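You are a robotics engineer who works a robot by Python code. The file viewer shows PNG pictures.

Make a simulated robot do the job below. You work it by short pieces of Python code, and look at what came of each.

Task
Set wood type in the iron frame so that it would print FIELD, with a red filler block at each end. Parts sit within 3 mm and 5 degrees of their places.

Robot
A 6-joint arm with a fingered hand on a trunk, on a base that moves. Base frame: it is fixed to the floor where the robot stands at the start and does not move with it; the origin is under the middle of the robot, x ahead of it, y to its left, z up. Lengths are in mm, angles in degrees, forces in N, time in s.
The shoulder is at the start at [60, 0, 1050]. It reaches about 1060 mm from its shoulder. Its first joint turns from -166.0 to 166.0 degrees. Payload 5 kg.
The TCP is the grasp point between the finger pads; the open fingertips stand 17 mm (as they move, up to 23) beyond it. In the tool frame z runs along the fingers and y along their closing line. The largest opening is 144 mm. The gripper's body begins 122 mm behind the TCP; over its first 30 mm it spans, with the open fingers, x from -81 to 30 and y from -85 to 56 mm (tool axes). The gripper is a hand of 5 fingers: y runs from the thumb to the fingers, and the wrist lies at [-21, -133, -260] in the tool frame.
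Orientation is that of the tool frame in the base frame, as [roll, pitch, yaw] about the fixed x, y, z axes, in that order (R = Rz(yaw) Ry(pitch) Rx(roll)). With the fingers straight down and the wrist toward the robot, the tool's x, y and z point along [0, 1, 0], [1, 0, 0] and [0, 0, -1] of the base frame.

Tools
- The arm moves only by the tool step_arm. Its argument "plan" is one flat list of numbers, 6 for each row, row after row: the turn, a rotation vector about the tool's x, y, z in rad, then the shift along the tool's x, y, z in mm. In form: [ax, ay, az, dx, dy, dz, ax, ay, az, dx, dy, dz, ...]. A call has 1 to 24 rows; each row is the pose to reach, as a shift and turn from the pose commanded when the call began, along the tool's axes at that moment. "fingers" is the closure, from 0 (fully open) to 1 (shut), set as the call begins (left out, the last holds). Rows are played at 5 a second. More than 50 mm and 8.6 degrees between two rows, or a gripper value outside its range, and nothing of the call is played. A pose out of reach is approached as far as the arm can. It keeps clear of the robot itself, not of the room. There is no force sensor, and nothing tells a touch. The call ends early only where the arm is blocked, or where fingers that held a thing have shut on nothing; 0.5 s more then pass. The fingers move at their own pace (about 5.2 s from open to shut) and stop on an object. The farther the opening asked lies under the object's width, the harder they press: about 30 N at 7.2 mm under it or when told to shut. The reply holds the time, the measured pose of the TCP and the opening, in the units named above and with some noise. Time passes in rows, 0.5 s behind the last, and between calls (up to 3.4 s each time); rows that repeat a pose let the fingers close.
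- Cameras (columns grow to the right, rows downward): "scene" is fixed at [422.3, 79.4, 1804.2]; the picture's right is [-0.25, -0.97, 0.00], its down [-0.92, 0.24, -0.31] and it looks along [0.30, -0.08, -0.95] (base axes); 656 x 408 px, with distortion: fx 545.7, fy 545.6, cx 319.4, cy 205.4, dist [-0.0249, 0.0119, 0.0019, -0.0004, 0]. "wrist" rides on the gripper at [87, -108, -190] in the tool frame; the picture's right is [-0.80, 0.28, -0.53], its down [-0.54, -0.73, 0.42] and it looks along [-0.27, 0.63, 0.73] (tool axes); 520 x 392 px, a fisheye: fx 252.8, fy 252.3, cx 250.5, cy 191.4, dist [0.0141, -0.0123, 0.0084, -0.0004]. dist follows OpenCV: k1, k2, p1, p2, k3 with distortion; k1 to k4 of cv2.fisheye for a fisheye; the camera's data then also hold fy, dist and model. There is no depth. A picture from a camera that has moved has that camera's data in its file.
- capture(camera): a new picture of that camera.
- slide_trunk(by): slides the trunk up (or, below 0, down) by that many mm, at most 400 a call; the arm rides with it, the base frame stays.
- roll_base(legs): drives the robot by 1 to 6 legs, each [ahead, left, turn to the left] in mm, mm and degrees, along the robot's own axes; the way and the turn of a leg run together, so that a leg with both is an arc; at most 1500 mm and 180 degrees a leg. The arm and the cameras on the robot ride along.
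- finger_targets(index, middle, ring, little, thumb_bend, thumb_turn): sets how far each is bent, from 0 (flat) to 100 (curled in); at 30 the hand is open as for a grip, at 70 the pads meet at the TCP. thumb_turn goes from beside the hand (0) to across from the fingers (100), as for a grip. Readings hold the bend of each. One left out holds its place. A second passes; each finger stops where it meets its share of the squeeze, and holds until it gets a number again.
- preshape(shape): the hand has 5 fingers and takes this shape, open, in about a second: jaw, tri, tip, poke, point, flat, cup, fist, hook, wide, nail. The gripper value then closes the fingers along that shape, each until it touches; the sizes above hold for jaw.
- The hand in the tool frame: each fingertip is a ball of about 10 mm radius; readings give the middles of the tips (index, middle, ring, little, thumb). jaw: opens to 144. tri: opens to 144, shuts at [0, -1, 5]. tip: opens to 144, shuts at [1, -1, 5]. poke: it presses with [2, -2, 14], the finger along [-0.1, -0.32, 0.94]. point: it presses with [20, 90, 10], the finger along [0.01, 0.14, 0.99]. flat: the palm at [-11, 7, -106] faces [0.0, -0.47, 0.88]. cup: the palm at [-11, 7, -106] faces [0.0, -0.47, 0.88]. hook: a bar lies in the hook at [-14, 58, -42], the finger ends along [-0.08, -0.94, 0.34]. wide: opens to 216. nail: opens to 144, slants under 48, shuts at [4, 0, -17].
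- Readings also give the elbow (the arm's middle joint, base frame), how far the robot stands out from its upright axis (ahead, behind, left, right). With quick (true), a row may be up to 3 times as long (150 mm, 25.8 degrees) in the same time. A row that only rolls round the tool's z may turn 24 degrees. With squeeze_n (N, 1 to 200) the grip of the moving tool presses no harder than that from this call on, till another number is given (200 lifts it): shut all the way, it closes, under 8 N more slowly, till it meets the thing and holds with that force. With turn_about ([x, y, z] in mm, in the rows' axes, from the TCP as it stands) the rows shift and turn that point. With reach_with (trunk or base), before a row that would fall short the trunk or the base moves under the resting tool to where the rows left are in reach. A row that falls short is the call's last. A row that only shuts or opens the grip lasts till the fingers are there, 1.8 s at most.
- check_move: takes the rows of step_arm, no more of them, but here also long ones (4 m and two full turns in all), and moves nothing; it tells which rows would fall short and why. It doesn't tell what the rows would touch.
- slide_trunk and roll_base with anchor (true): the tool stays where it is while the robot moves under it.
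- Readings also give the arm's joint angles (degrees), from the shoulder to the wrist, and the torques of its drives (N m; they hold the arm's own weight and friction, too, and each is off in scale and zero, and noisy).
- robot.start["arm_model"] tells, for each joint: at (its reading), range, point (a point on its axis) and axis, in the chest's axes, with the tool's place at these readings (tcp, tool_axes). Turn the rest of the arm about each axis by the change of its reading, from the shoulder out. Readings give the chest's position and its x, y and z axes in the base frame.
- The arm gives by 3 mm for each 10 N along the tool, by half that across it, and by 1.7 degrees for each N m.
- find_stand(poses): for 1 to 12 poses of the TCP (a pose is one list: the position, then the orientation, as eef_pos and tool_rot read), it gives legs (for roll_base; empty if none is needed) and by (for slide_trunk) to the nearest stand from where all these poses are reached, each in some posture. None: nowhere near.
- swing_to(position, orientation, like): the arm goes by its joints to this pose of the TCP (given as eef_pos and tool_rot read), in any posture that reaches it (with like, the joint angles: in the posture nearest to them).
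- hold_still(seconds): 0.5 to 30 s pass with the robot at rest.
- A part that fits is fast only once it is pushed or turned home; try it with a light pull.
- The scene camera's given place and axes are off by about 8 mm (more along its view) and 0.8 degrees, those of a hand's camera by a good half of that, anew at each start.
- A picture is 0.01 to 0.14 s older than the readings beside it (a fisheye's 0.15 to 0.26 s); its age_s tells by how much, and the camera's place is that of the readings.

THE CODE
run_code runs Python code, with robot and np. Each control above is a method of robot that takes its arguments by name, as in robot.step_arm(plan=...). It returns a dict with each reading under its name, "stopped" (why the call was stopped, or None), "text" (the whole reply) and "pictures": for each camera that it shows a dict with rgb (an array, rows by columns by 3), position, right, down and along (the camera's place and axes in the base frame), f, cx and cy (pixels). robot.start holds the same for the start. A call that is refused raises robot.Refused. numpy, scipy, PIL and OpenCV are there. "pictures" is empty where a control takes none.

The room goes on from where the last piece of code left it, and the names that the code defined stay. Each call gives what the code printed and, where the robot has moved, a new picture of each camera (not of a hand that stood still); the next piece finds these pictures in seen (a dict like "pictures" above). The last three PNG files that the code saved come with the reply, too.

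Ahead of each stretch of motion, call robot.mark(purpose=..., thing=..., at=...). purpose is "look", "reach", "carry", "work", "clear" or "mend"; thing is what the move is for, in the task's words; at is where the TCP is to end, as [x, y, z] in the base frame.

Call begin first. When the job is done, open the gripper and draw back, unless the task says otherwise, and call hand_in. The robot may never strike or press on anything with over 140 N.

Request:
begin()

```text
The code runs in /workdir/runs/start0.
time: 0.0
eef_pos: [404.8, -207.5, 1097.1]
tool_rot: [-180.0, 0.1, 90.0]
opening: 143.9
shape: jaw
bend: [30.0, 30.0, 30.0, 30.0, 30.0, 97.0]
fingertips: [[8.9, 81.5, 5.0], [-15.8, 81.7, 5.9], [-38.8, 82.8, 0.0], [-60.7, 80.2, -26.1], [0.0, -83.2, 2.4]]
joint angles: [47.3, -22.4, 0.0, 122.7, 13.6, 66.9, -77.8]
joint torques: [1.46, -11.3, -0.98, -12.19, 1.46, -0.52, 0.12]
elbow: [-9.2, 70.5, 1394.3]
trunk travel left (down, up): [-459.0, 131.0]
robot x, y, heading: [1.0, 1.0, -0.2]
stands out: [513.0, 319.0, 319.0, 319.0]
chest position: [0.8, 0.5, 1050.7]
chest axes: [[1.0, 0.0, -0.0001], [0.0, 1.0, 0.0], [0.0001, 0.0, 1.0]]
at 0 s; pictures: scene, wrist
```

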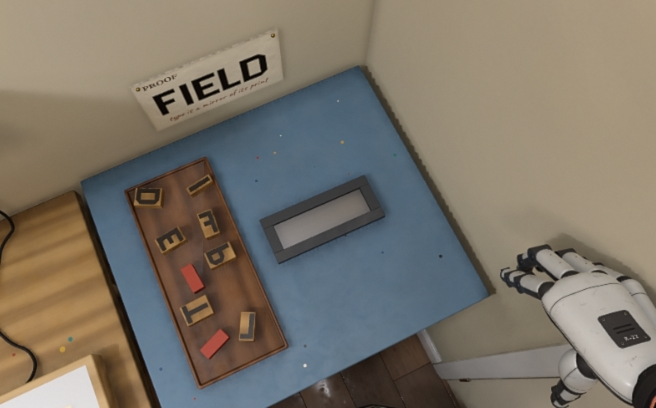

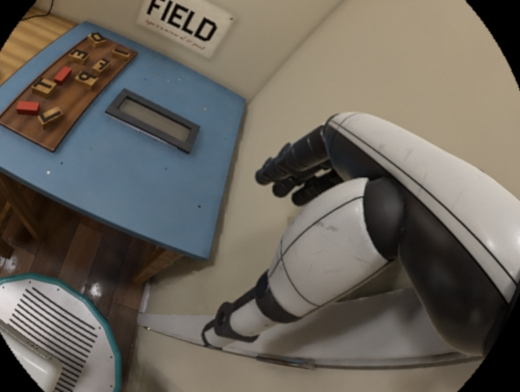

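```python
import cv2, json
from PIL import Image
s=robot.start
for k,v in s.items():
    if k not in('pictures','text'): print(k,v)
for c,p in s['pictures'].items():
    print(c,{k:v for k,v in p.items() if k!='rgb'})
sc=s['pictures']['scene']['rgb']
Image.fromarray(sc[140:400,110:310]).resize((1000,1300),Image.BICUBIC).save('a.png')
Image.fromarray(sc[10:280,120:400]).resize((1120,1080),Image.BICUBIC).save('b.png')
w=s['pictures']['wrist']['rgb']
Image.fromarray(w[0:200,0:260]).resize((1300,1000),Image.BICUBIC).save('c.png')
```

```text
stopped None
time 0.0
eef_pos [404.8, -207.5, 1097.1]
tool_rot [-180.0, 0.1, 90.0]
opening 143.9
shape jaw
bend [30.0, 30.0, 30.0, 30.0, 30.0, 97.0]
fingertips [[8.9, 81.5, 5.0], [-15.8, 81.7, 5.9], [-38.8, 82.8, 0.0], [-60.7, 80.2, -26.1], [0.0, -83.2, 2.4]]
joint angles [47.3, -22.4, 0.0, 122.7, 13.6, 66.9, -77.8]
joint torques [1.46, -11.3, -0.98, -12.19, 1.46, -0.52, 0.12]
elbow [-9.2, 70.5, 1394.3]
trunk travel left (down, up) [-459.0, 131.0]
robot x, y, heading [1.0, 1.0, -0.2]
stands out [513.0, 319.0, 319.0, 319.0]
chest position [0.8, 0.5, 1050.7]
chest axes [[1.0, 0.0, -0.0001], [0.0, 1.0, 0.0], [0.0001, 0.0, 1.0]]
arm_model {'at': [47.31, -22.37, 0.0, 122.69, 13.55, 66.88, -77.84], 'range': [[-164.0, 164.0], [-84.0, 118.0], [0.0, 0.0], [2.0, 147.0], [-164.0, 164.0], [-164.0, 164.0], [-172.0, 172.0]], 'point': [[59.9, 0.0, -171.4], [59.9, -0.1, 0.2], [32.5, 29.6, 98.4], [-6.9, 72.3, 342.3], [85.5, -27.8, 357.2], [271.6, -229.5, 307.3], [313.7, -229.5, 251.4]], 'axis': [[0.0001, 0.0, -1.0], [0.735, 0.678, 0.0001], [0.0, 0.0, 0.0], [0.735, 0.678, 0.0001], [0.6671, -0.7231, -0.1791], [0.977, 0.1824, 0.1101], [0.6019, 0.0, -0.7985]], 'slides': [False, False, False, False, False, False, False], 'tcp': [404.9, -208.2, 47.1], 'tool_axes':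 [[0.0, 1.0, 0.0], [1.0, 0.0, 0.0001], [0.0001, 0.0, -1.0]]}
scene {'position': array([ 422.3,   79.4, 1804.2]), 'right': array([-0.2473, -0.9689,  0.    ]), 'down': array([-0.9225,  0.2355, -0.306 ]), 'along': array([ 0.2965, -0.0757, -0.952 ]), 'f': 545.7, 'cx': 319.4, 'cy': 205.4, 'fy': 545.6, 'dist': array([-0.0249,  0.0119,  0.0019, -0.0004,  0.    ]), 'model': 'radial', 'age_s': 0.02}
wrist {'position': array([ 296.7, -120.7, 1285.8]), 'right': array([ 0.2827, -0.7963,  0.5349]), 'down': array([-0.7252, -0.5424, -0.4241]), 'along': array([ 0.6279, -0.268 , -0.7307]), 'f': 252.8, 'cx': 250.5, 'cy': 191.4, 'fy': 252.3, 'dist': array([ 0.0141, -0.0123,  0.0084, -0.0004]), 'model': 'fisheye', 'age_s': 0.243}
at 0 s; pictures: a.png, b.png, c.png
```

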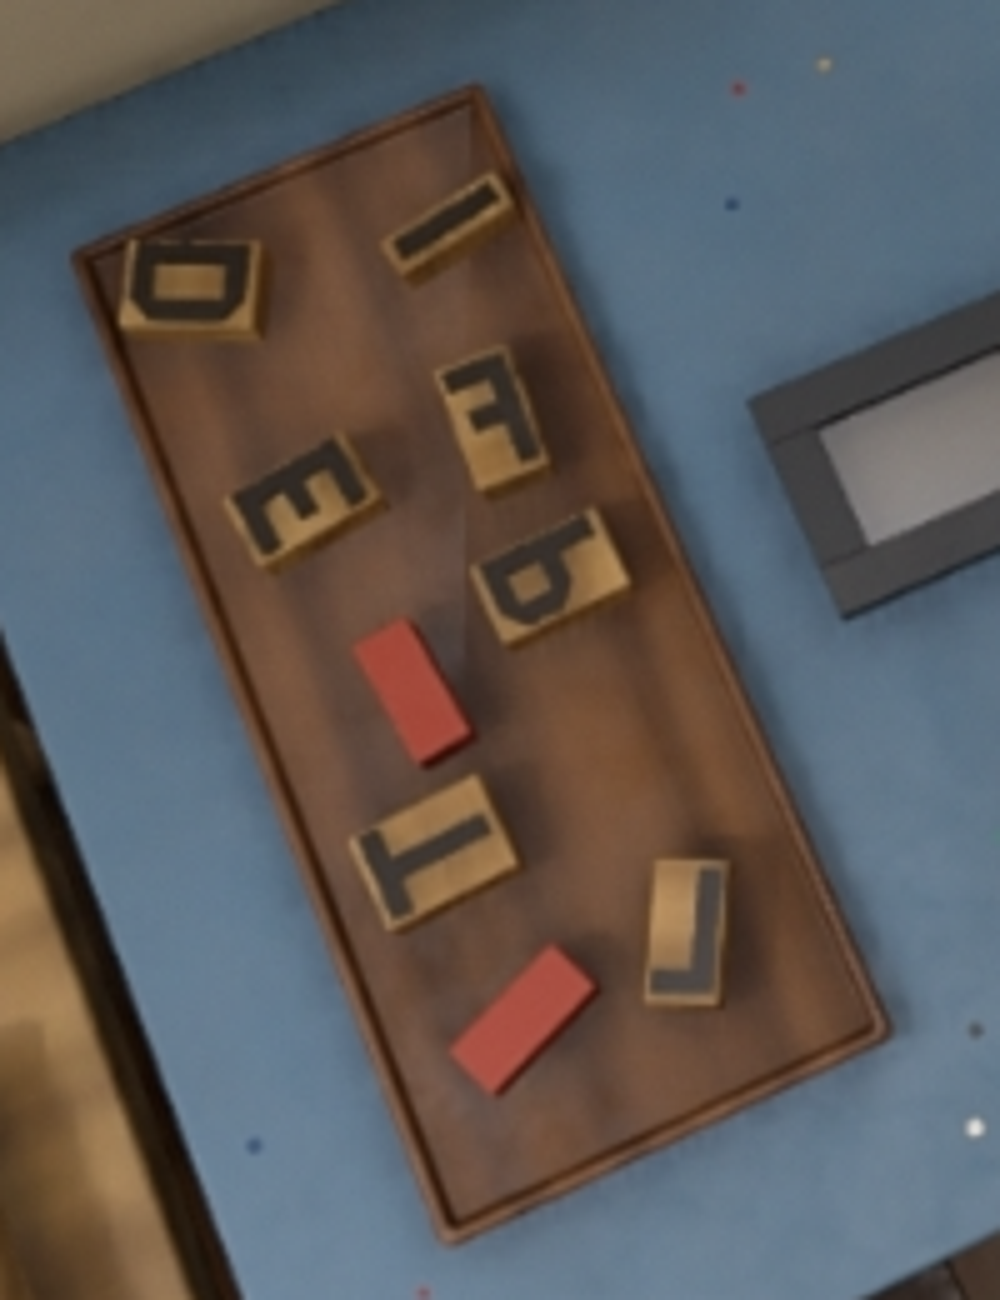

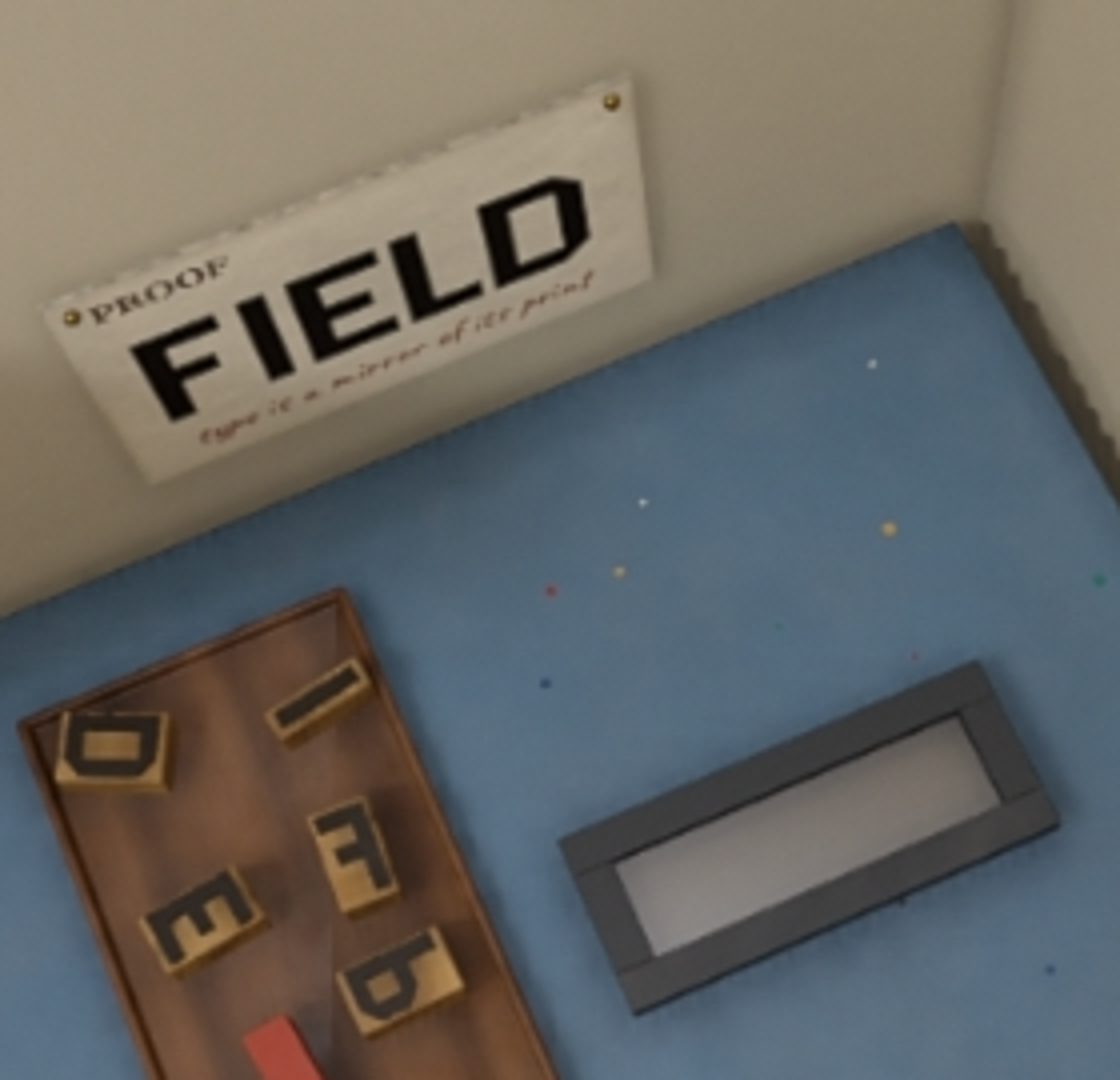

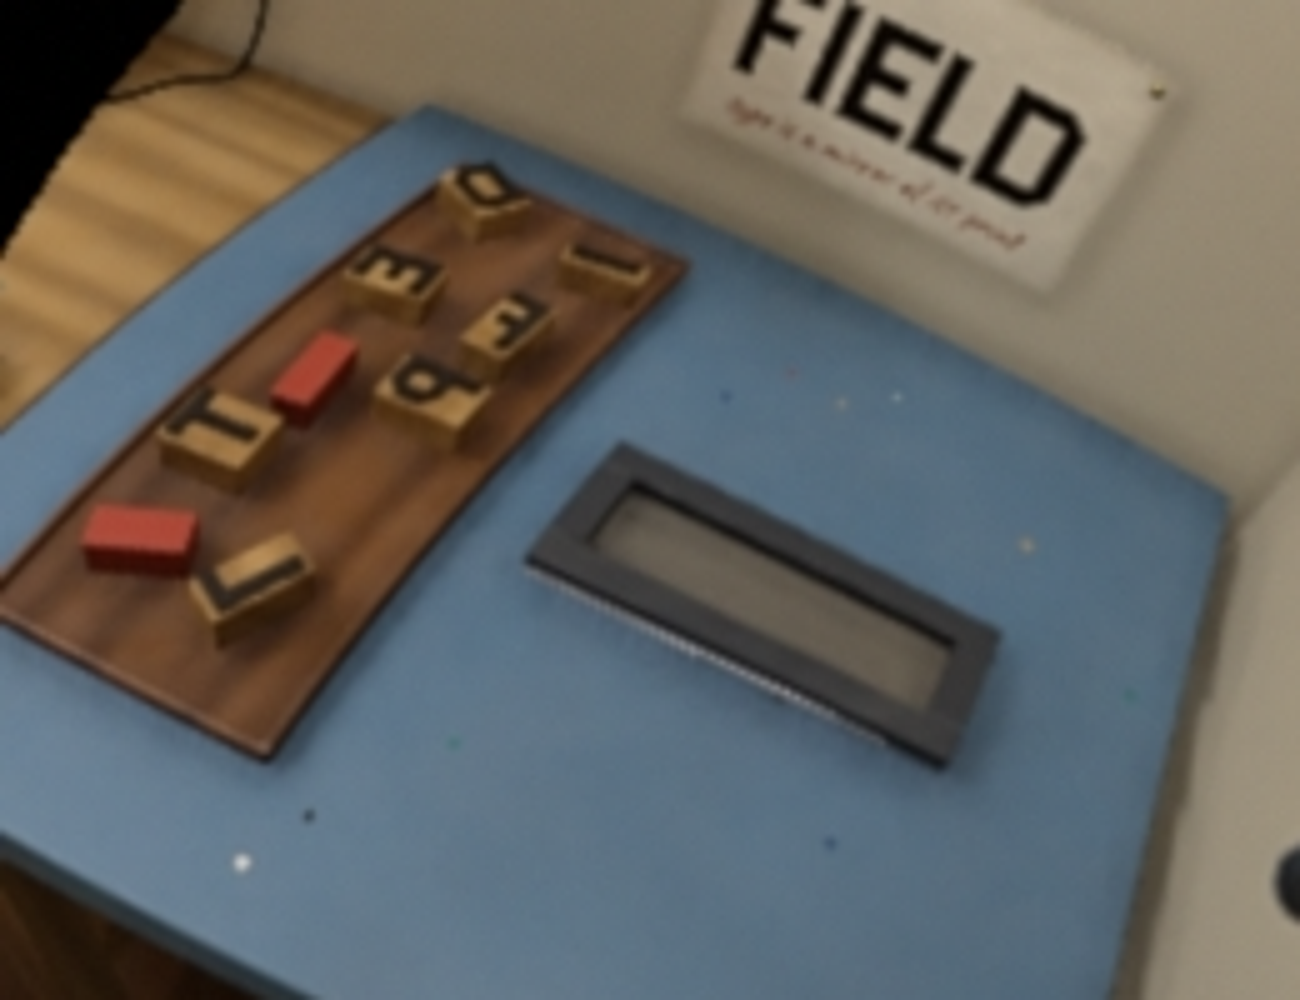

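```python
from scipy.spatial.transform import Rotation as Rot
from scipy.optimize import least_squares
def camR(p):
    M=np.array([p['right'],p['down'],p['along']],float).T
    u,_,vt=np.linalg.svd(M); return u@vt
def Kof(p): return np.array([[p['f'],0,p['cx']],[0,p.get('fy',p['f']),p['cy']],[0,0,1.]])
def rays(p,uv):
    uv=np.array(uv,float).reshape(-1,1,2)
    if p['model']=='fisheye': n=cv2.fisheye.undistortPoints(uv,Kof(p),np.array(p['dist'],float))
    else: n=cv2.undistortPoints(uv,Kof(p),np.array(p['dist'],float))
    n=n.reshape(-1,2); d=np.c_[n,np.ones(len(n))]@camR(p).T
    return d/np.linalg.norm(d,axis=1,keepdims=True)
def proj(p,X):
    X=np.array(X,float).reshape(-1,3); c=(X-p['position'])@camR(p)
    k=p['dist']
    if p['model']=='fisheye':
        r=np.hypot(c[:,0],c[:,1]); th=np.arctan2(r,c[:,2])
        td=th*(1+k[0]*th**2+k[1]*th**4+k[2]*th**6+k[3]*th**8)
        x=c[:,0]/np.maximum(r,1e-9)*td; y=c[:,1]/np.maximum(r,1e-9)*td
    else:
        a=c[:,0]/c[:,2]; b=c[:,1]/c[:,2]; r2=a*a+b*b; g=1+k[0]*r2+k[1]*r2**2+k[4]*r2**3
        x=a*g+2*k[2]*a*b+k[3]*(r2+2*a*a); y=b*g+k[2]*(r2+2*b*b)+2*k[3]*a*b
    return np.c_[p['f']*x+p['cx'],p['fy']*y+p['cy']]
def onz(p,uv,z):
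    d=rays(p,uv); t=(z-p['position'][2])/d[:,2]; return p['position']+d*t[:,None]
def tri(obs):
    A=np.zeros((3,3));b=np.zeros(3)
    for p,uv in obs:
        d=rays(p,uv)[0];M=np.eye(3)-np.outer(d,d);A+=M;b+=M@p['position']
    X=np.linalg.solve(A,b)
    return X,[np.round(proj(p,X)[0]-uv,1) for p,uv in obs]
def grab(cam,n=6):
    ps=[robot.capture(camera=cam)['pictures'][cam] for i in range(n)]
    p=dict(ps[-1]); p['rgb']=np.mean([q['rgb'].astype(np.float32) for q in ps],0)
    for k in('position','right','down','along'): p[k]=np.mean([q[k] for q in ps],0)
    return p
def u8(a): return np.clip(a,0,255).astype(np.uint8)
def ortho(p,z,x0,x1,y0,y1,s=3):
    # up = +x, left=+y
    xs=x1-(np.arange(int((x1-x0)*s))+.5)/s; ys=y1-(np.arange(int((y1-y0)*s))+.5)/s
    X,Y=np.meshgrid(xs,ys,indexing='ij')
    uv=proj(p,np.c_[X.ravel(),Y.ravel(),np.full(X.size,z)]).astype(np.float32)
    return cv2.remap(np.asarray(p['rgb'],np.float32),uv[:,0].reshape(X.shape),uv[:,1].reshape(X.shape),cv2.INTER_CUBIC)
S0=grab('scene',8);W0=grab('wrist',8)
print(W0['position'])
def fa(x,y): return np.array([110+(x+.5)/5-.5,140+(y+.5)/5-.5])
def fb(x,y): return np.array([120+(x+.5)/4-.5,10+(y+.5)/4-.5])
def fc(x,y): return np.array([(x+.5)/5-.5,(y+.5)/5-.5])
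pairs={'white':(fa(975,1127),fc(241,862)),'dark':(fa(975,1029),fc(309,815)),'blue':(fa(731,204),fc(726,397)),'yel':(fb(889,528),fc(1026,545)),'blue2':(fb(1050,969),fc(829,843)),'wh2':(fb(643,502),fc(897,397)),
'fTL':(fb(558,842),fc(622,441)),'fTR':(fb(978,659),fc(1001,632)),'fBR':(fb(1059,820),fc(946,762)),'fBL':(fb(636,1012),fc(526,556)),'tabTR':(fb(955,223),fc(1228,497)),
'red1':(fa(412,690),fc(318,368)),'red2':(fa(523,1018),fc(140,522))}
for k,(a,b) in pairs.items():
    X,e=tri([(S0,a),(W0,b)]);print(k,X.round(1),e)
```

```text
[ 296.7 -120.7 1285.8]
white [450.5  99.5 829.5] [array([-0.7,  2. ]), array([ 1.6, -0.6])]
dark [482.9  91.6 828.6] [array([-0.6,  1.6]), array([ 1.4, -0.4])]
blue [802.9 106.8 833.2] [array([-0.,  0.]), array([0., 0.])]
yel [841.4 -73.8 831.3] [array([ 0.5, -0.4]), array([-0.4, -0.1])]
blue2 [612.2 -87.8 823.3] [array([-0.1,  0.1]), array([0.2, 0. ])]
wh2 [882.6  40.2 834.6] [array([ 0.1, -0.1]), array([-0.1, -0. ])]
fTL [720.7 116.9 846. ] [array([ 0.1, -0.1]), array([-0.1,  0. ])]
fTR [760.2 -94.2 843.8] [array([ 0.2, -0.1]), array([-0.2, -0. ])]
fBR [ 676.7 -110.   836. ] [array([ 0.1, -0. ]), array([-0.1, -0. ])]
fBL [634.3 101.6 843. ] [array([-0.5,  0.8]), array([ 0.7, -0.1])]
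tabTR [ 997.4 -151.9  832.8] [array([ 1. , -0.6]), array([-0.7, -0.2])]
red1 [642.8 253.7 857.5] [array([-0.3,  0.7]), array([ 0.5, -0.1])]
red2 [521.8 237.1 862.1] [array([-0.6,  1.5]), array([ 1.2, -0.3])]
at 0 s; pictures: none, as the robot has not moved
```

```python
def gridimg(im,x0,x1,y0,y1,s,step=20):
    im=u8(im).copy()
    for x in range(int(np.ceil(x0/step)*step),int(x1),step):
        r=int((x1-x)*s); cv2.line(im,(0,r),(12,r),(255,255,0),1); cv2.putText(im,str(x),(14,r+4),0,0.4,(255,255,0),1)
        for y in range(int(np.ceil(y0/step)*step),int(y1),step):
            cv2.circle(im,(int((y1-y)*s),r),1,(0,255,255),-1)
    for y in range(int(np.ceil(y0/step)*step),int(y1),step):
        c=int((y1-y)*s); cv2.line(im,(c,0),(c,12),(255,255,0),1); cv2.putText(im,str(y),(c-12,25),0,0.4,(255,255,0),1)
    return im
def saveortho(name,p,z,x0,x1,y0,y1,s,step=20,gain=1.3):
    Image.fromarray(gridimg(ortho(p,z,x0,x1,y0,y1,s)*gain,x0,x1,y0,y1,s,step)).save(name)
saveortho('a.png',S0,858,430,860,100,340,3)
saveortho('b.png',S0,843,600,800,-140,150,4)
saveortho('c.png',S0,831,300,1050,-330,500,1.4,50)
```

```text
at 0 s; pictures: a.png, b.png, c.png
```

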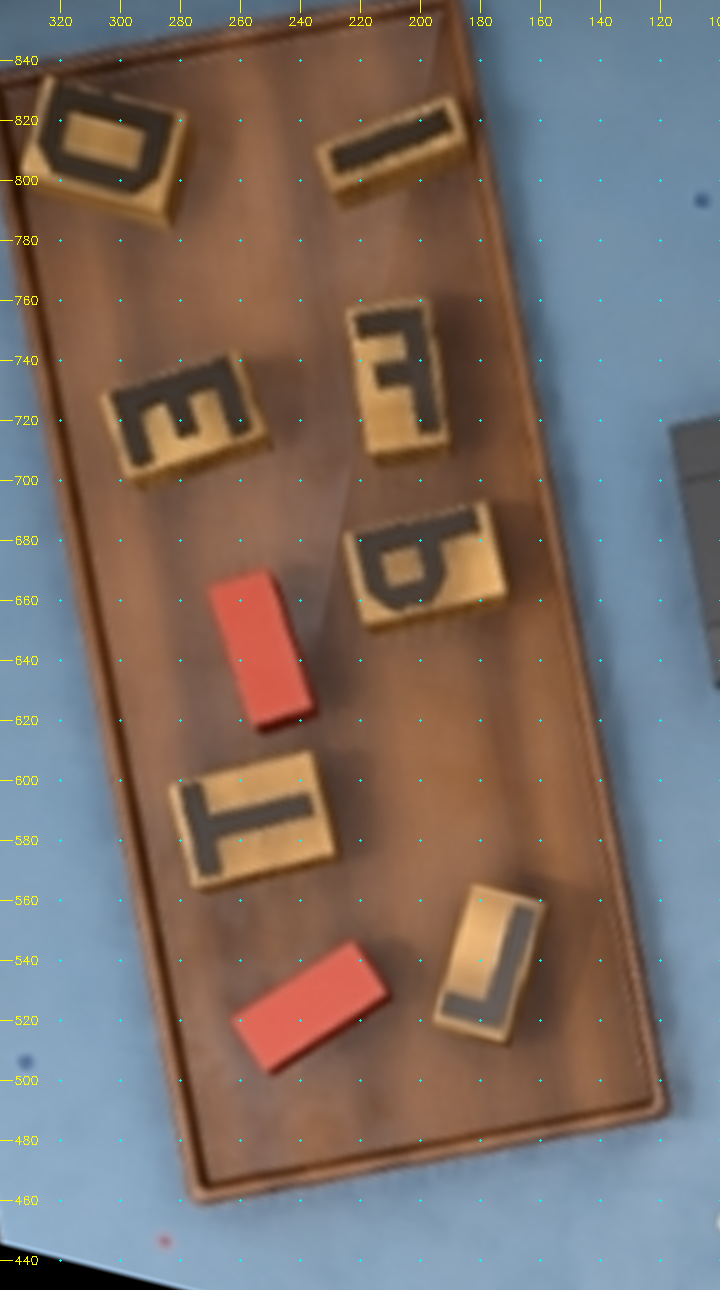

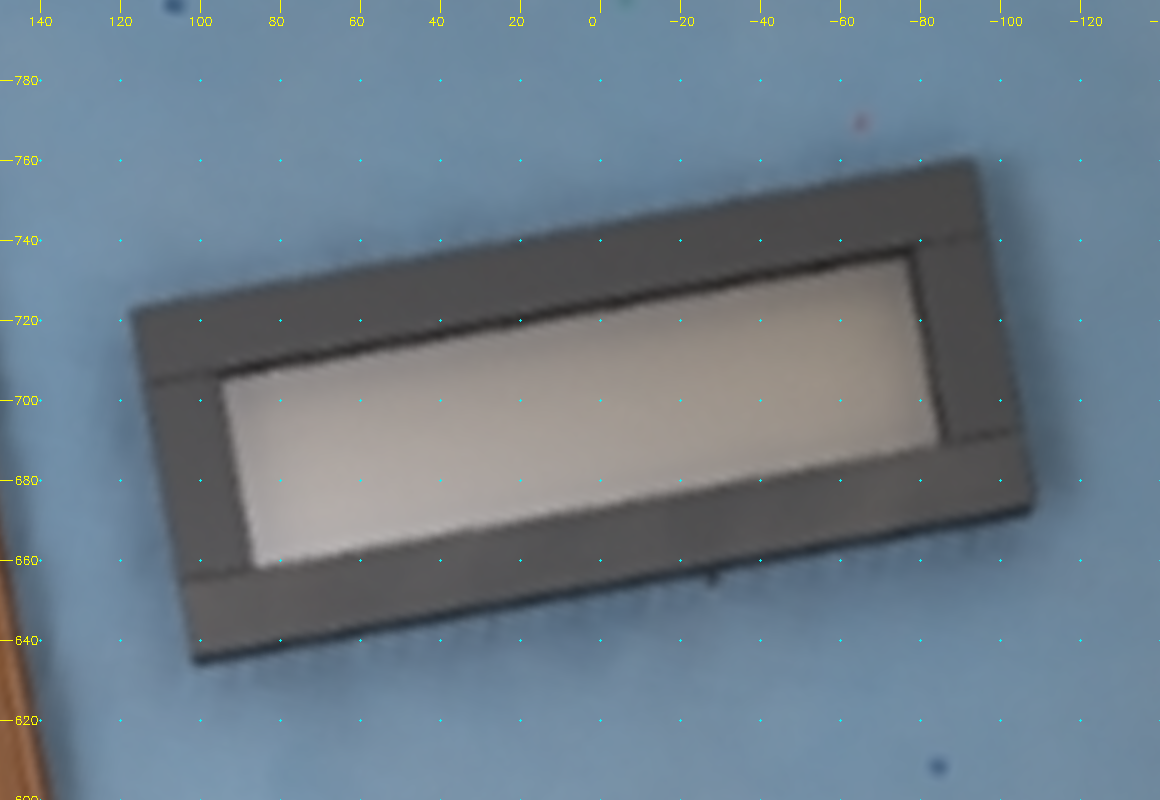

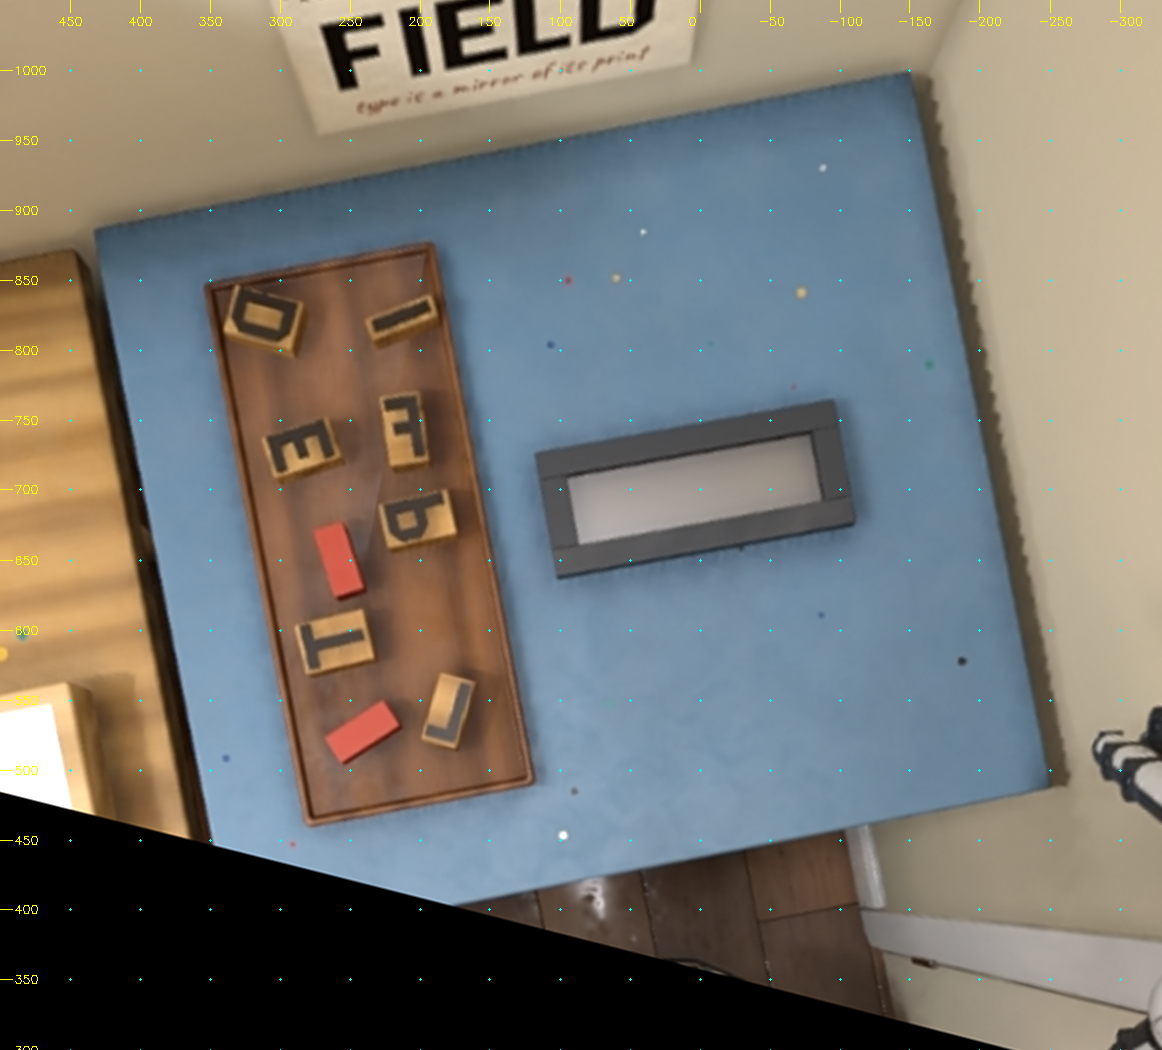

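```python
print(np.abs(S0['rgb']-s['pictures']['scene']['rgb']).mean(), np.abs(W0['rgb']-s['pictures']['wrist']['rgb']).mean())
print('wall base',onz(S0,[(433,363),(418,335)],0))
def Rdown(phi): # tool y heading phi
    return Rot.from_euler('xyz',[180,0,phi+90],degrees=True).as_matrix()
def pose6(p,R): return list(map(float,p))+list(map(float,Rot.from_matrix(R).as_euler('xyz',degrees=True)))
G={'red1':(645,253,108),'D':(812,305,75),'L':(539,177,-17),'E':(721,278,107),'I':(812,210,110),'F':(734,207,9),'red2':(524,236,-58),'red2b':(524,236,122),'pl1':(683,82,100),'pl2':(688,55,10),'pl7':(712,-72,10)}
allp=[]
for k,(x,y,ph) in G.items():
    ps=[pose6([x,y,z],Rdown(ph)) for z in(856,920)]
    r=robot.find_stand(poses=ps); print(k,r['text'])
    allp.append(ps[1])
print(robot.find_stand(poses=allp))
```

```text
0.6470493 3.7760866
wall base [[ 384.34394224 -284.30300418    0.        ]
 [ 479.47422845 -264.0314721     0.        ]]
red1 legs: [[75.0, 0.0, 0.0]]
by: 0.0
D legs: [[150.0, 0.0, 0.0]]
by: 100.0
L legs: []
by: 0.0
E legs: [[150.0, 0.0, 0.0]]
by: 0.0
I legs: [[150.0, 0.0, 0.0]]
by: 100.0
F legs: []
by: 0.0
red2 legs: []
by: 0.0
red2b legs: []
by: 0.0
pl1 legs: [[75.0, 0.0, 0.0]]
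by: 0.0
pl2 legs: []
by: 0.0
pl7 legs: []
by: 0.0
{'stopped': None, 'text': 'legs: [[150.0, 0.0, 0.0]]\nby: 0.0', 'legs': [[150.0, 0.0, 0.0]], 'by': 0.0, 'pictures': {}}
at 0 s; pictures: scene, wrist
```

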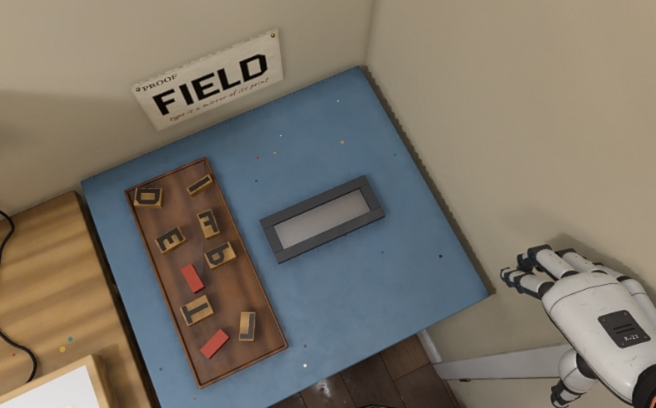

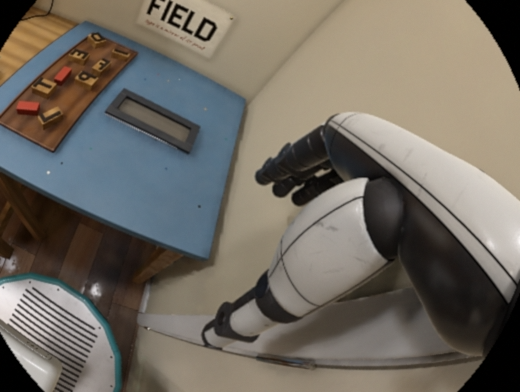

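```python
saveortho('a.png',W0,0,-300,1000,-500,700,0.9,100,gain=2.2)
Image.fromarray(u8(255*(W0['rgb'][150:392,0:280]/255)**0.6)).resize((1120,968),Image.BICUBIC).save('b.png')
am=s['arm_model']; q0=np.array(am['at']); AP=np.array(am['point']); AX=np.array(am['axis']); RG=np.array(am['range'])
J=[0,1,3,4,5,6]
def fk(q,allp=False):
    R=np.eye(3);t=np.zeros(3);pts=[]
    for j in J:
        pts.append(R@AP[j]+t)
        Rj=Rot.from_rotvec(AX[j]/np.linalg.norm(AX[j])*np.radians(q[j]-q0[j])).as_matrix()
        t=t+R@(AP[j]-Rj@AP[j]);R=R@Rj
    out=(R@np.array(am['tcp'])+t,R@np.array(am['tool_axes']).T)
    return out+(pts,) if allp else out
def ik(p,R,qi):
    def f(x):
        q=np.zeros(7);q[J]=x;a,B=fk(q)
        return np.r_[a-p,300*Rot.from_matrix(B@R.T).as_rotvec()]
    r=least_squares(f,np.clip(qi[J],RG[J,0]+.01,RG[J,1]-.01),bounds=(RG[J,0],RG[J,1]))
    q=np.zeros(7);q[J]=r.x;return q,np.linalg.norm(r.fun)
def simpath(chest,seq,q=q0):
    p,R=fk(q);ph=0;p=p+chest
    for k in seq:
        x,y,f=G[k];t=np.array([x,y,900.])
        for a in np.linspace(0,1,8)[1:]:
            q,e=ik(p+(t-p)*a-chest,Rdown(ph+(f-ph)*a),q)
        print(k,q.round(0),round(e,1));p=t;ph=f
for ch in([150,40,1050],[120,40,1050]):
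    print(ch);simpath(np.array(ch),['red1','pl1','D','pl2','L','E','I','F','red2','pl7'])
```

```text
[150, 40, 1050]
red1 [ -11.   19.    0.  108.   19.   78. -141.] 0.0
pl1 [   9.   22.    0.  104.   11.   86. -151.] 0.0
D [ -13.   33.    0.   86.   28.   59. -104.] 0.0
pl2 [  5.  -3.   0. 135.  33.  17. -52.] 0.0
L [-38. -18.   0. 147. -61.  48.  78.] 17.3
E [ -12.   30.    0.   91.   17.   81. -137.] 0.0
I [  -4.   44.    0.   68.    6.   98. -145.] 0.0
F [-18.   6.   0. 124. -26.  16.  24.] 0.0
red2 [-53.   0.   0. 131. -60.  81. 108.] 0.0
pl7 [ 23.   5.   0. 126.  43.  29. -82.] 0.0
[120, 40, 1050]
red1 [ -10.   23.    0.  101.   18.   80. -141.] 0.0
pl1 [   9.   26.    0.   97.   10.   88. -150.] 0.0
D [ -12.   38.    0.   79.   25.   62. -103.] 0.0
pl2 [  4.   2.   0. 130.  31.  17. -50.] 0.0
L [-35. -16.   0. 147. -64.  42.  81.] 1.3
E [ -11.   34.    0.   84.   15.   84. -137.] 0.0
I [  -4.   50.    0.   57.    4.  103. -145.] 0.0
F [-16.  10.   0. 119. -22.  17.  19.] 0.0
red2 [-49.   3.   0. 128. -61.  79. 106.] 0.0
pl7 [ 21.   9.   0. 121.  41.  29. -78.] 0.0
at 0 s; pictures: a.png, b.png
```

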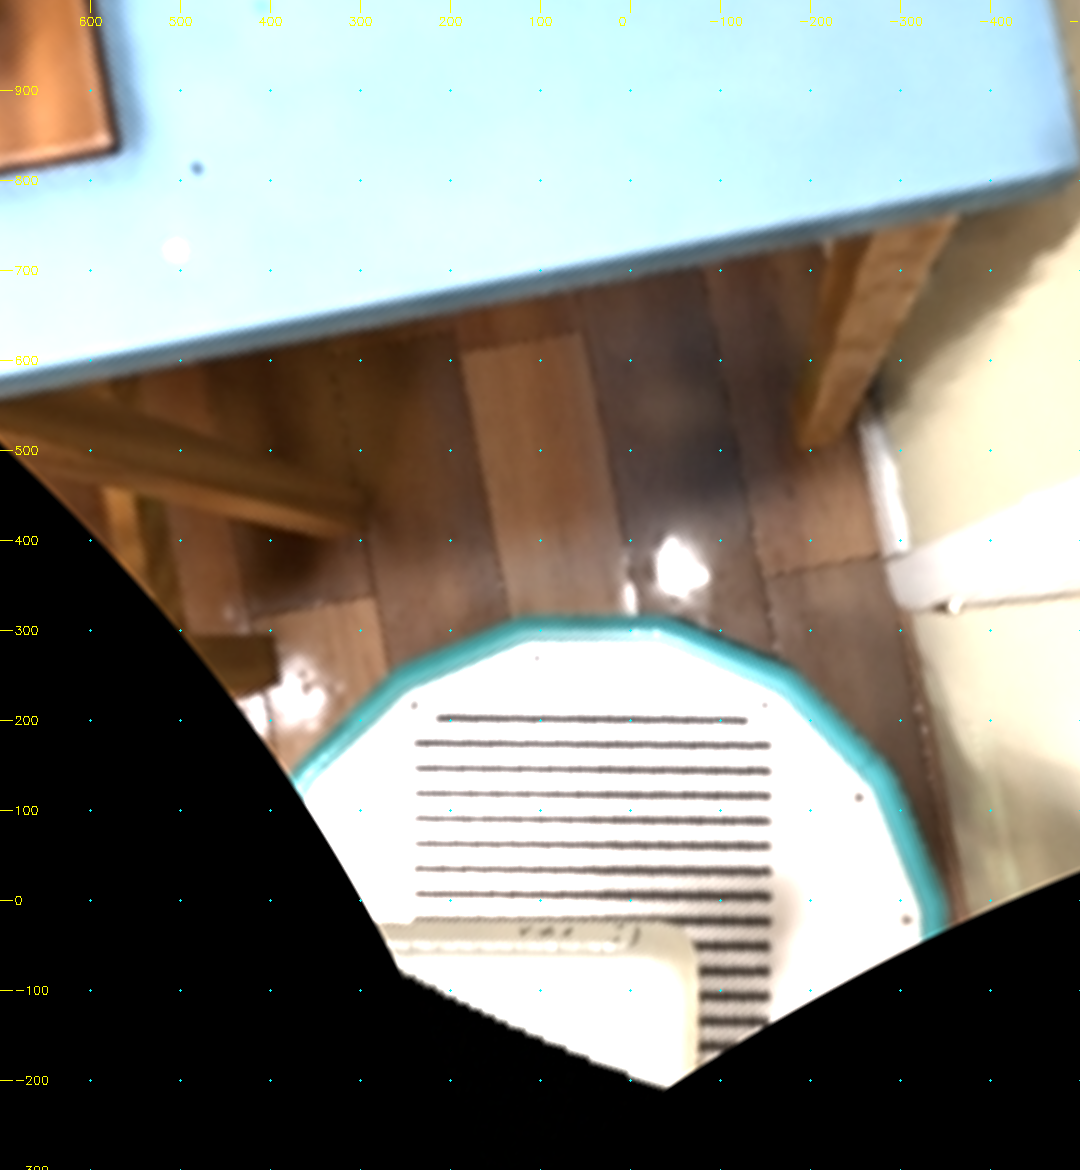

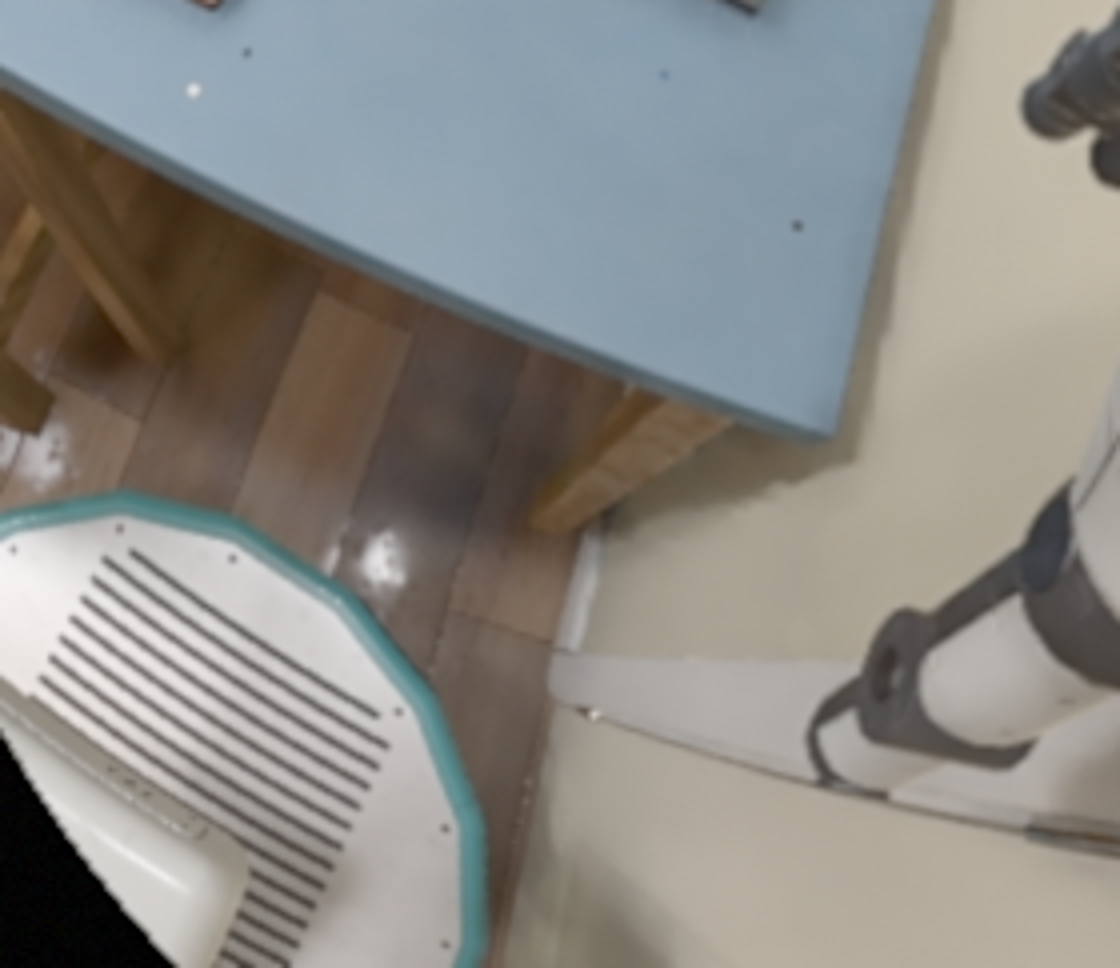

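```python
def simpath2(chest,seq,head=0,q=q0):
    Rh=Rot.from_euler('z',head,degrees=True).as_matrix()
    p,R=fk(q);ph=head;p=Rh@p+chest;Q=[];E=[]
    for k in seq:
        x,y,f=G[k];t=np.array([x,y,880.])
        for a in np.linspace(0,1,8)[1:]:
            q,e=ik(Rh.T@(p+(t-p)*a-chest),Rh.T@Rdown(ph+(f-ph)*a),q);Q.append(q);E.append(e)
        p=t;ph=f
    Q=np.array(Q);print(chest,Q.min(0).round(0),Q.max(0).round(0),round(max(E),1))
for ch in([110,35,1050],[110,35,980],[110,35,930],[125,40,980],[125,40,930],[135,40,930],[135,40,880]):
    simpath2(np.array(ch),['red1','pl1','D','pl2','L','pl2','E','pl2','I','pl7','F','pl7','red2','pl7'])
```

```text
[ 110   35 1050] [ -49.  -21.    0.   54.  -68.    9. -150.] [ 40.  53.   0. 147.  47. 102. 109.] 0.0
[110  35 980] [ -49.  -21.    0.   49.  -63.   22. -149.] [ 40.  51.   0. 142.  32. 111.  98.] 0.0
[110  35 930] [ -49.  -24.    0.   43.  -64.   32. -148.] [ 40.  51.   0. 137.  25. 119.  90.] 0.0
[125  40 980] [ -50.  -23.    0.   56.  -63.   23. -149.] [ 41.  47.   0. 144.  33. 108.  99.] 0.0
[125  40 930] [ -50.  -27.    0.   50.  -64.   31. -149.] [ 41.  46.   0. 140.  25. 116.  91.] 0.0
[135  40 930] [ -51.  -28.    0.   54.  -64.   31. -149.] [ 41.  44.   0. 141.  26. 114.  92.] 0.0
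[135  40 880] [ -51.  -30.    0.   47.  -67.   40. -149.] [ 41.  44.   0. 135.  20. 122.  84.] 0.0
at 0 s; pictures: none, as the robot has not moved
```

```python
from scipy.spatial.transform import Slerp
LOG=[];VIEWS=[]
def meas(r): return np.array(r['eef_pos'],float),Rot.from_euler('xyz',r['tool_rot'],degrees=True).as_matrix()
def phi_of(R): return np.degrees(np.arctan2(R[1,1],R[0,1]))
CMD=[np.array([405.,-208,1097]),Rdown(0)]
def show(r):
    print('t',r['time'],'stop',r['stopped'],'pos',r['eef_pos'],'rot',r['tool_rot'],'open',r['opening'],'\n tips',r['fingertips'],'bend',r['bend'],'\n q',r['joint angles'],'tau',r['joint torques'],'base',r['robot x, y, heading'],'chest',r['chest position'])
def play(poses,**kw):
    p0,R0=CMD;plan=[]
    for p,R in poses:
        plan+=list(Rot.from_matrix(R0.T@R).as_rotvec())+list(R0.T@(np.array(p)-p0))
    r=robot.step_arm(plan=[float(v) for v in plan],**kw)
    CMD[0]=np.array(poses[-1][0],float);CMD[1]=poses[-1][1]
    LOG.append((r,CMD[0].copy(),CMD[1].copy()))
    if r['stopped']: print('STOPPED',r['text'])
    return r
def ease(n):
    t=np.arange(1,n+1)/n; a=0.25
    v=1/(1-a)
    return np.where(t<a,v*t*t/(2*a),np.where(t>1-a,1-v*(1-t)**2/(2*a),v*(t-a/2)))
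def line(p,R,step=35,n=None):
    p0,R0=CMD;p=np.array(p,float);rv=Rot.from_matrix(R0.T@R).as_rotvec()
    if n is None: n=int(max(2,np.ceil(max(np.linalg.norm(p-p0)/step,np.degrees(np.linalg.norm(rv))/8.2)*1.34)))
    return [(p0+(p-p0)*a,R0@Rot.from_rotvec(rv*a).as_matrix()) for a in ease(n)]
robot.mark(purpose='reach',thing='red filler block',at=[645,253,858])
r=play(line([430,-110,1080],Rdown(15)));show(r)
r=robot.roll_base(legs=[[120,38,0]]);show(r)
r=robot.slide_trunk(by=-70);show(r)
r=robot.preshape(shape='tip');show(r)
print(r['text'])
```

```text
t 1.1 stop None pos [419.0, -149.8, 1087.5] rot [-179.9, 0.1, 99.2] open 143.9 
 tips [[8.9, 81.5, 5.0], [-15.8, 81.7, 5.9], [-38.8, 82.8, 0.0], [-60.7, 80.2, -26.1], [0.0, -83.2, 2.4]] bend [30.0, 30.0, 30.0, 30.0, 30.0, 97.0] 
 q [39.7, -24.2, 0.0, 125.3, 14.1, 67.2, -79.9] tau [1.62, -10.28, -0.59, -11.63, 1.54, -0.19, 0.11] base [1.0, 1.0, -0.2] chest [0.8, 0.5, 1050.7]
t 2.6 stop None pos [540.4, -112.1, 1087.6] rot [180.0, -0.2, 99.2] open 144.0 
 tips [[8.9, 81.5, 5.0], [-15.8, 81.7, 5.9], [-38.8, 82.8, 0.0], [-60.6, 80.2, -26.2], [0.0, -83.2, 2.4]] bend [30.0, 30.0, 30.0, 30.0, 30.0, 97.0] 
 q [39.9, -24.0, 0.0, 125.2, 14.4, 67.3, -80.1] tau [1.66, -10.44, -0.81, -11.95, 1.47, -0.29, 0.24] base [122.0, 37.4, -0.0] chest [121.4, 37.5, 1049.3]
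t 4.0 stop None pos [541.2, -111.6, 1019.3] rot [180.0, -0.2, 99.2] open 144.0 
 tips [[8.9, 81.5, 5.0], [-15.8, 81.7, 5.9], [-38.8, 82.8, 0.0], [-60.6, 80.2, -26.2], [0.0, -83.2, 2.4]] bend [30.0, 30.0, 30.0, 30.0, 30.0, 97.0] 
 q [39.9, -24.0, 0.0, 125.1, 14.4, 67.4, -80.1] tau [1.46, -10.24, -0.63, -11.38, 1.62, -0.42, 0.07] base [122.1, 37.5, -0.0] chest [121.3, 37.6, 980.8]
t 4.9 stop None pos [541.1, -111.6, 1019.2] rot [180.0, -0.2, 99.2] open 136.0 
 tips [[-0.3, 80.5, 4.2], [-13.1, -4.6, -60.6], [-35.9, -9.9, -76.0], [-51.9, -13.2, -82.1], [0.0, -83.2, 2.4]] bend [31.0, 90.0, 94.0, 93.0, 31.0, 97.0] 
 q [39.9, -24.1, 0.0, 125.2, 14.4, 67.2, -80.1] tau [1.02, -9.67, -0.32, -11.61, 1.41, -0.33, 0.11] base [122.1, 37.5, -0.0] chest [121.3, 37.6, 980.8]
time: 4.9
eef_pos: [541.1, -111.6, 1019.2]
tool_rot: [180.0, -0.2, 99.2]
opening: 136.0
shape: tip
bend: [31.0, 90.0, 94.0, 93.0, 31.0, 97.0]
fingertips: [[-0.3, 80.5, 4.2], [-13.1, -4.6, -60.6], [-35.9, -9.9, -76.0], [-51.9, -13.2, -82.1], [0.0, -83.2, 2.4]]
joint angles: [39.9, -24.1, 0.0, 125.2, 14.4, 67.2, -80.1]
joint torques: [1.02, -9.67, -0.32, -11.61, 1.41, -0.33, 0.11]
elbow: [98.3, 107.6, 1319.4]
trunk travel left (down, up): [-389.0, 201.0]
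robot x, y, heading: [122.1, 37.5, -0.0]
stands out: [513.0, 319.0, 319.0, 319.0]
chest position: [121.3, 37.6, 980.8]
chest axes: [[1.0, 0.0018, -0.0001], [-0.0018, 1.0, -0.0002], [0.0001, 0.0002, 1.0]]
at 5 s; pictures: scene, wrist
```

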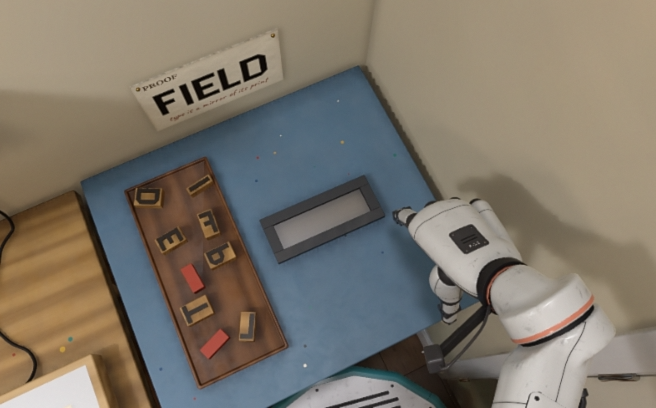

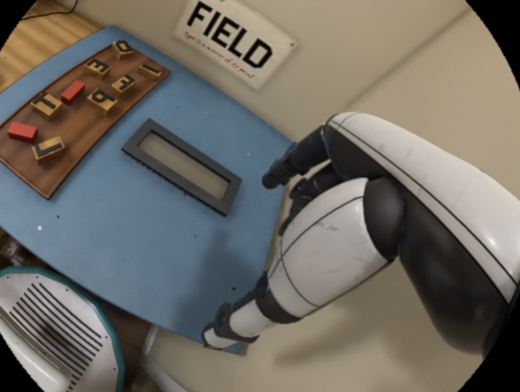

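```python
print(LOG[0][0]['text']); print([k for k in LOG[0][0]])
VIEWS.append(grab('wrist',6))
```

```text
time: 1.1
eef_pos: [419.0, -149.8, 1087.5]
tool_rot: [-179.9, 0.1, 99.2]
opening: 143.9
shape: jaw
bend: [30.0, 30.0, 30.0, 30.0, 30.0, 97.0]
fingertips: [[8.9, 81.5, 5.0], [-15.8, 81.7, 5.9], [-38.8, 82.8, 0.0], [-60.7, 80.2, -26.1], [0.0, -83.2, 2.4]]
joint angles: [39.7, -24.2, 0.0, 125.3, 14.1, 67.2, -79.9]
joint torques: [1.62, -10.28, -0.59, -11.63, 1.54, -0.19, 0.11]
elbow: [-21.4, 71.7, 1391.7]
out of reach, approached as far as the arm can: row 3 (row 3: the arm would meet the robot's body; short by 25.0 mm and 4.0 degrees)
joints allow a turn about the tool's z of: [0.0, -80.0]
trunk travel left (down, up): [-459.0, 131.0]
robot x, y, heading: [1.0, 1.0, -0.2]
stands out: [530.0, 319.0, 319.0, 319.0]
chest position: [0.8, 0.5, 1050.7]
chest axes: [[1.0, -0.0001, -0.0001], [0.0001, 1.0, -0.0001], [0.0001, 0.0001, 1.0]]
['stopped', 'text', 'time', 'eef_pos', 'tool_rot', 'opening', 'shape', 'bend', 'fingertips', 'joint angles', 'joint torques', 'elbow', 'out of reach, approached as far as the arm can', "joints allow a turn about the tool's z of", 'trunk travel left (down, up)', 'robot x, y, heading', 'stands out', 'chest position', 'chest axes', 'pictures']
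at 11 s; pictures: none, as the robot has not moved
```

```python
CMD[0],CMD[1]=meas(r)
def toplan(poses):
    p0,R0=CMD;plan=[]
    for p,R in poses:
        plan+=list(Rot.from_matrix(R0.T@R).as_rotvec())+list(R0.T@(np.array(p)-p0))
    return [float(v) for v in plan]
def check(poses): 
    c=robot.check_move(plan=toplan(poses)); return c
c=check([([600,50,975],Rdown(52)),([645,253,925],Rdown(108)),([645,253,856],Rdown(108))]);print(c)
c=check([([688,55,900],Rdown(10)),([539,177,900],Rdown(-17)),([539,177,856],Rdown(-17))]);print(c)
c=check([([688,55,900],Rdown(10)),([812,210,900],Rdown(110)),([812,210,856],Rdown(110))]);print(c)
c=check([([688,55,900],Rdown(10)),([524,236,900],Rdown(-58)),([524,236,856],Rdown(-58))]);print(c)
```

```text
{'stopped': None, 'text': 'every row is in reach\nfingertips at the last pose, as now bent (base frame): [[620.0, 330.0, 851.0], [659.0, 252.0, 922.0], [681.0, 254.0, 933.0], [698.0, 257.0, 942.0], [670.0, 174.0, 852.0]]', 'every row is in reach': '', 'fingertips at the last pose, as now bent (base frame)': [[620.0, 330.0, 851.0], [659.0, 252.0, 922.0], [681.0, 254.0, 933.0], [698.0, 257.0, 942.0], [670.0, 174.0, 852.0]], 'pictures': {}}
{'stopped': None, 'text': 'every row is in reach\nfingertips at the last pose, as now bent (base frame): [[616.0, 153.0, 851.0], [530.0, 166.0, 922.0], [519.0, 146.0, 933.0], [512.0, 130.0, 942.0], [459.0, 201.0, 852.0]]', 'every row is in reach': '', 'fingertips at the last pose, as now bent (base frame)': [[616.0, 153.0, 851.0], [530.0, 166.0, 922.0], [519.0, 146.0, 933.0], [512.0, 130.0, 942.0], [459.0, 201.0, 852.0]], 'pictures': {}}
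{'stopped': None, 'text': 'every row is in reach\nfingertips at the last pose, as now bent (base frame): [[784.0, 286.0, 851.0], [825.0, 210.0, 922.0], [848.0, 212.0, 933.0], [865.0, 216.0, 942.0], [840.0, 132.0, 852.0]]', 'every row is in reach': '', 'fingertips at the last pose, as now bent (base frame)': [[784.0, 286.0, 851.0], [825.0, 210.0, 922.0], [848.0, 212.0, 933.0], [865.0, 216.0, 942.0], [840.0, 132.0, 852.0]], 'pictures': {}}
{'stopped': None, 'text': 'every row is in reach\nfingertips at the last pose, as now bent (base frame): [[566.0, 167.0, 851.0], [510.0, 233.0, 922.0], [489.0, 226.0, 933.0], [473.0, 218.0, 942.0], [480.0, 306.0, 852.0]]', 'every row is in reach': '', 'fingertips at the last pose, as now bent (base frame)': [[566.0, 167.0, 851.0], [510.0, 233.0, 922.0], [489.0, 226.0, 933.0], [473.0, 218.0, 942.0], [480.0, 306.0, 852.0]], 'pictures': {}}
at 15 s; pictures: scene, wrist
```

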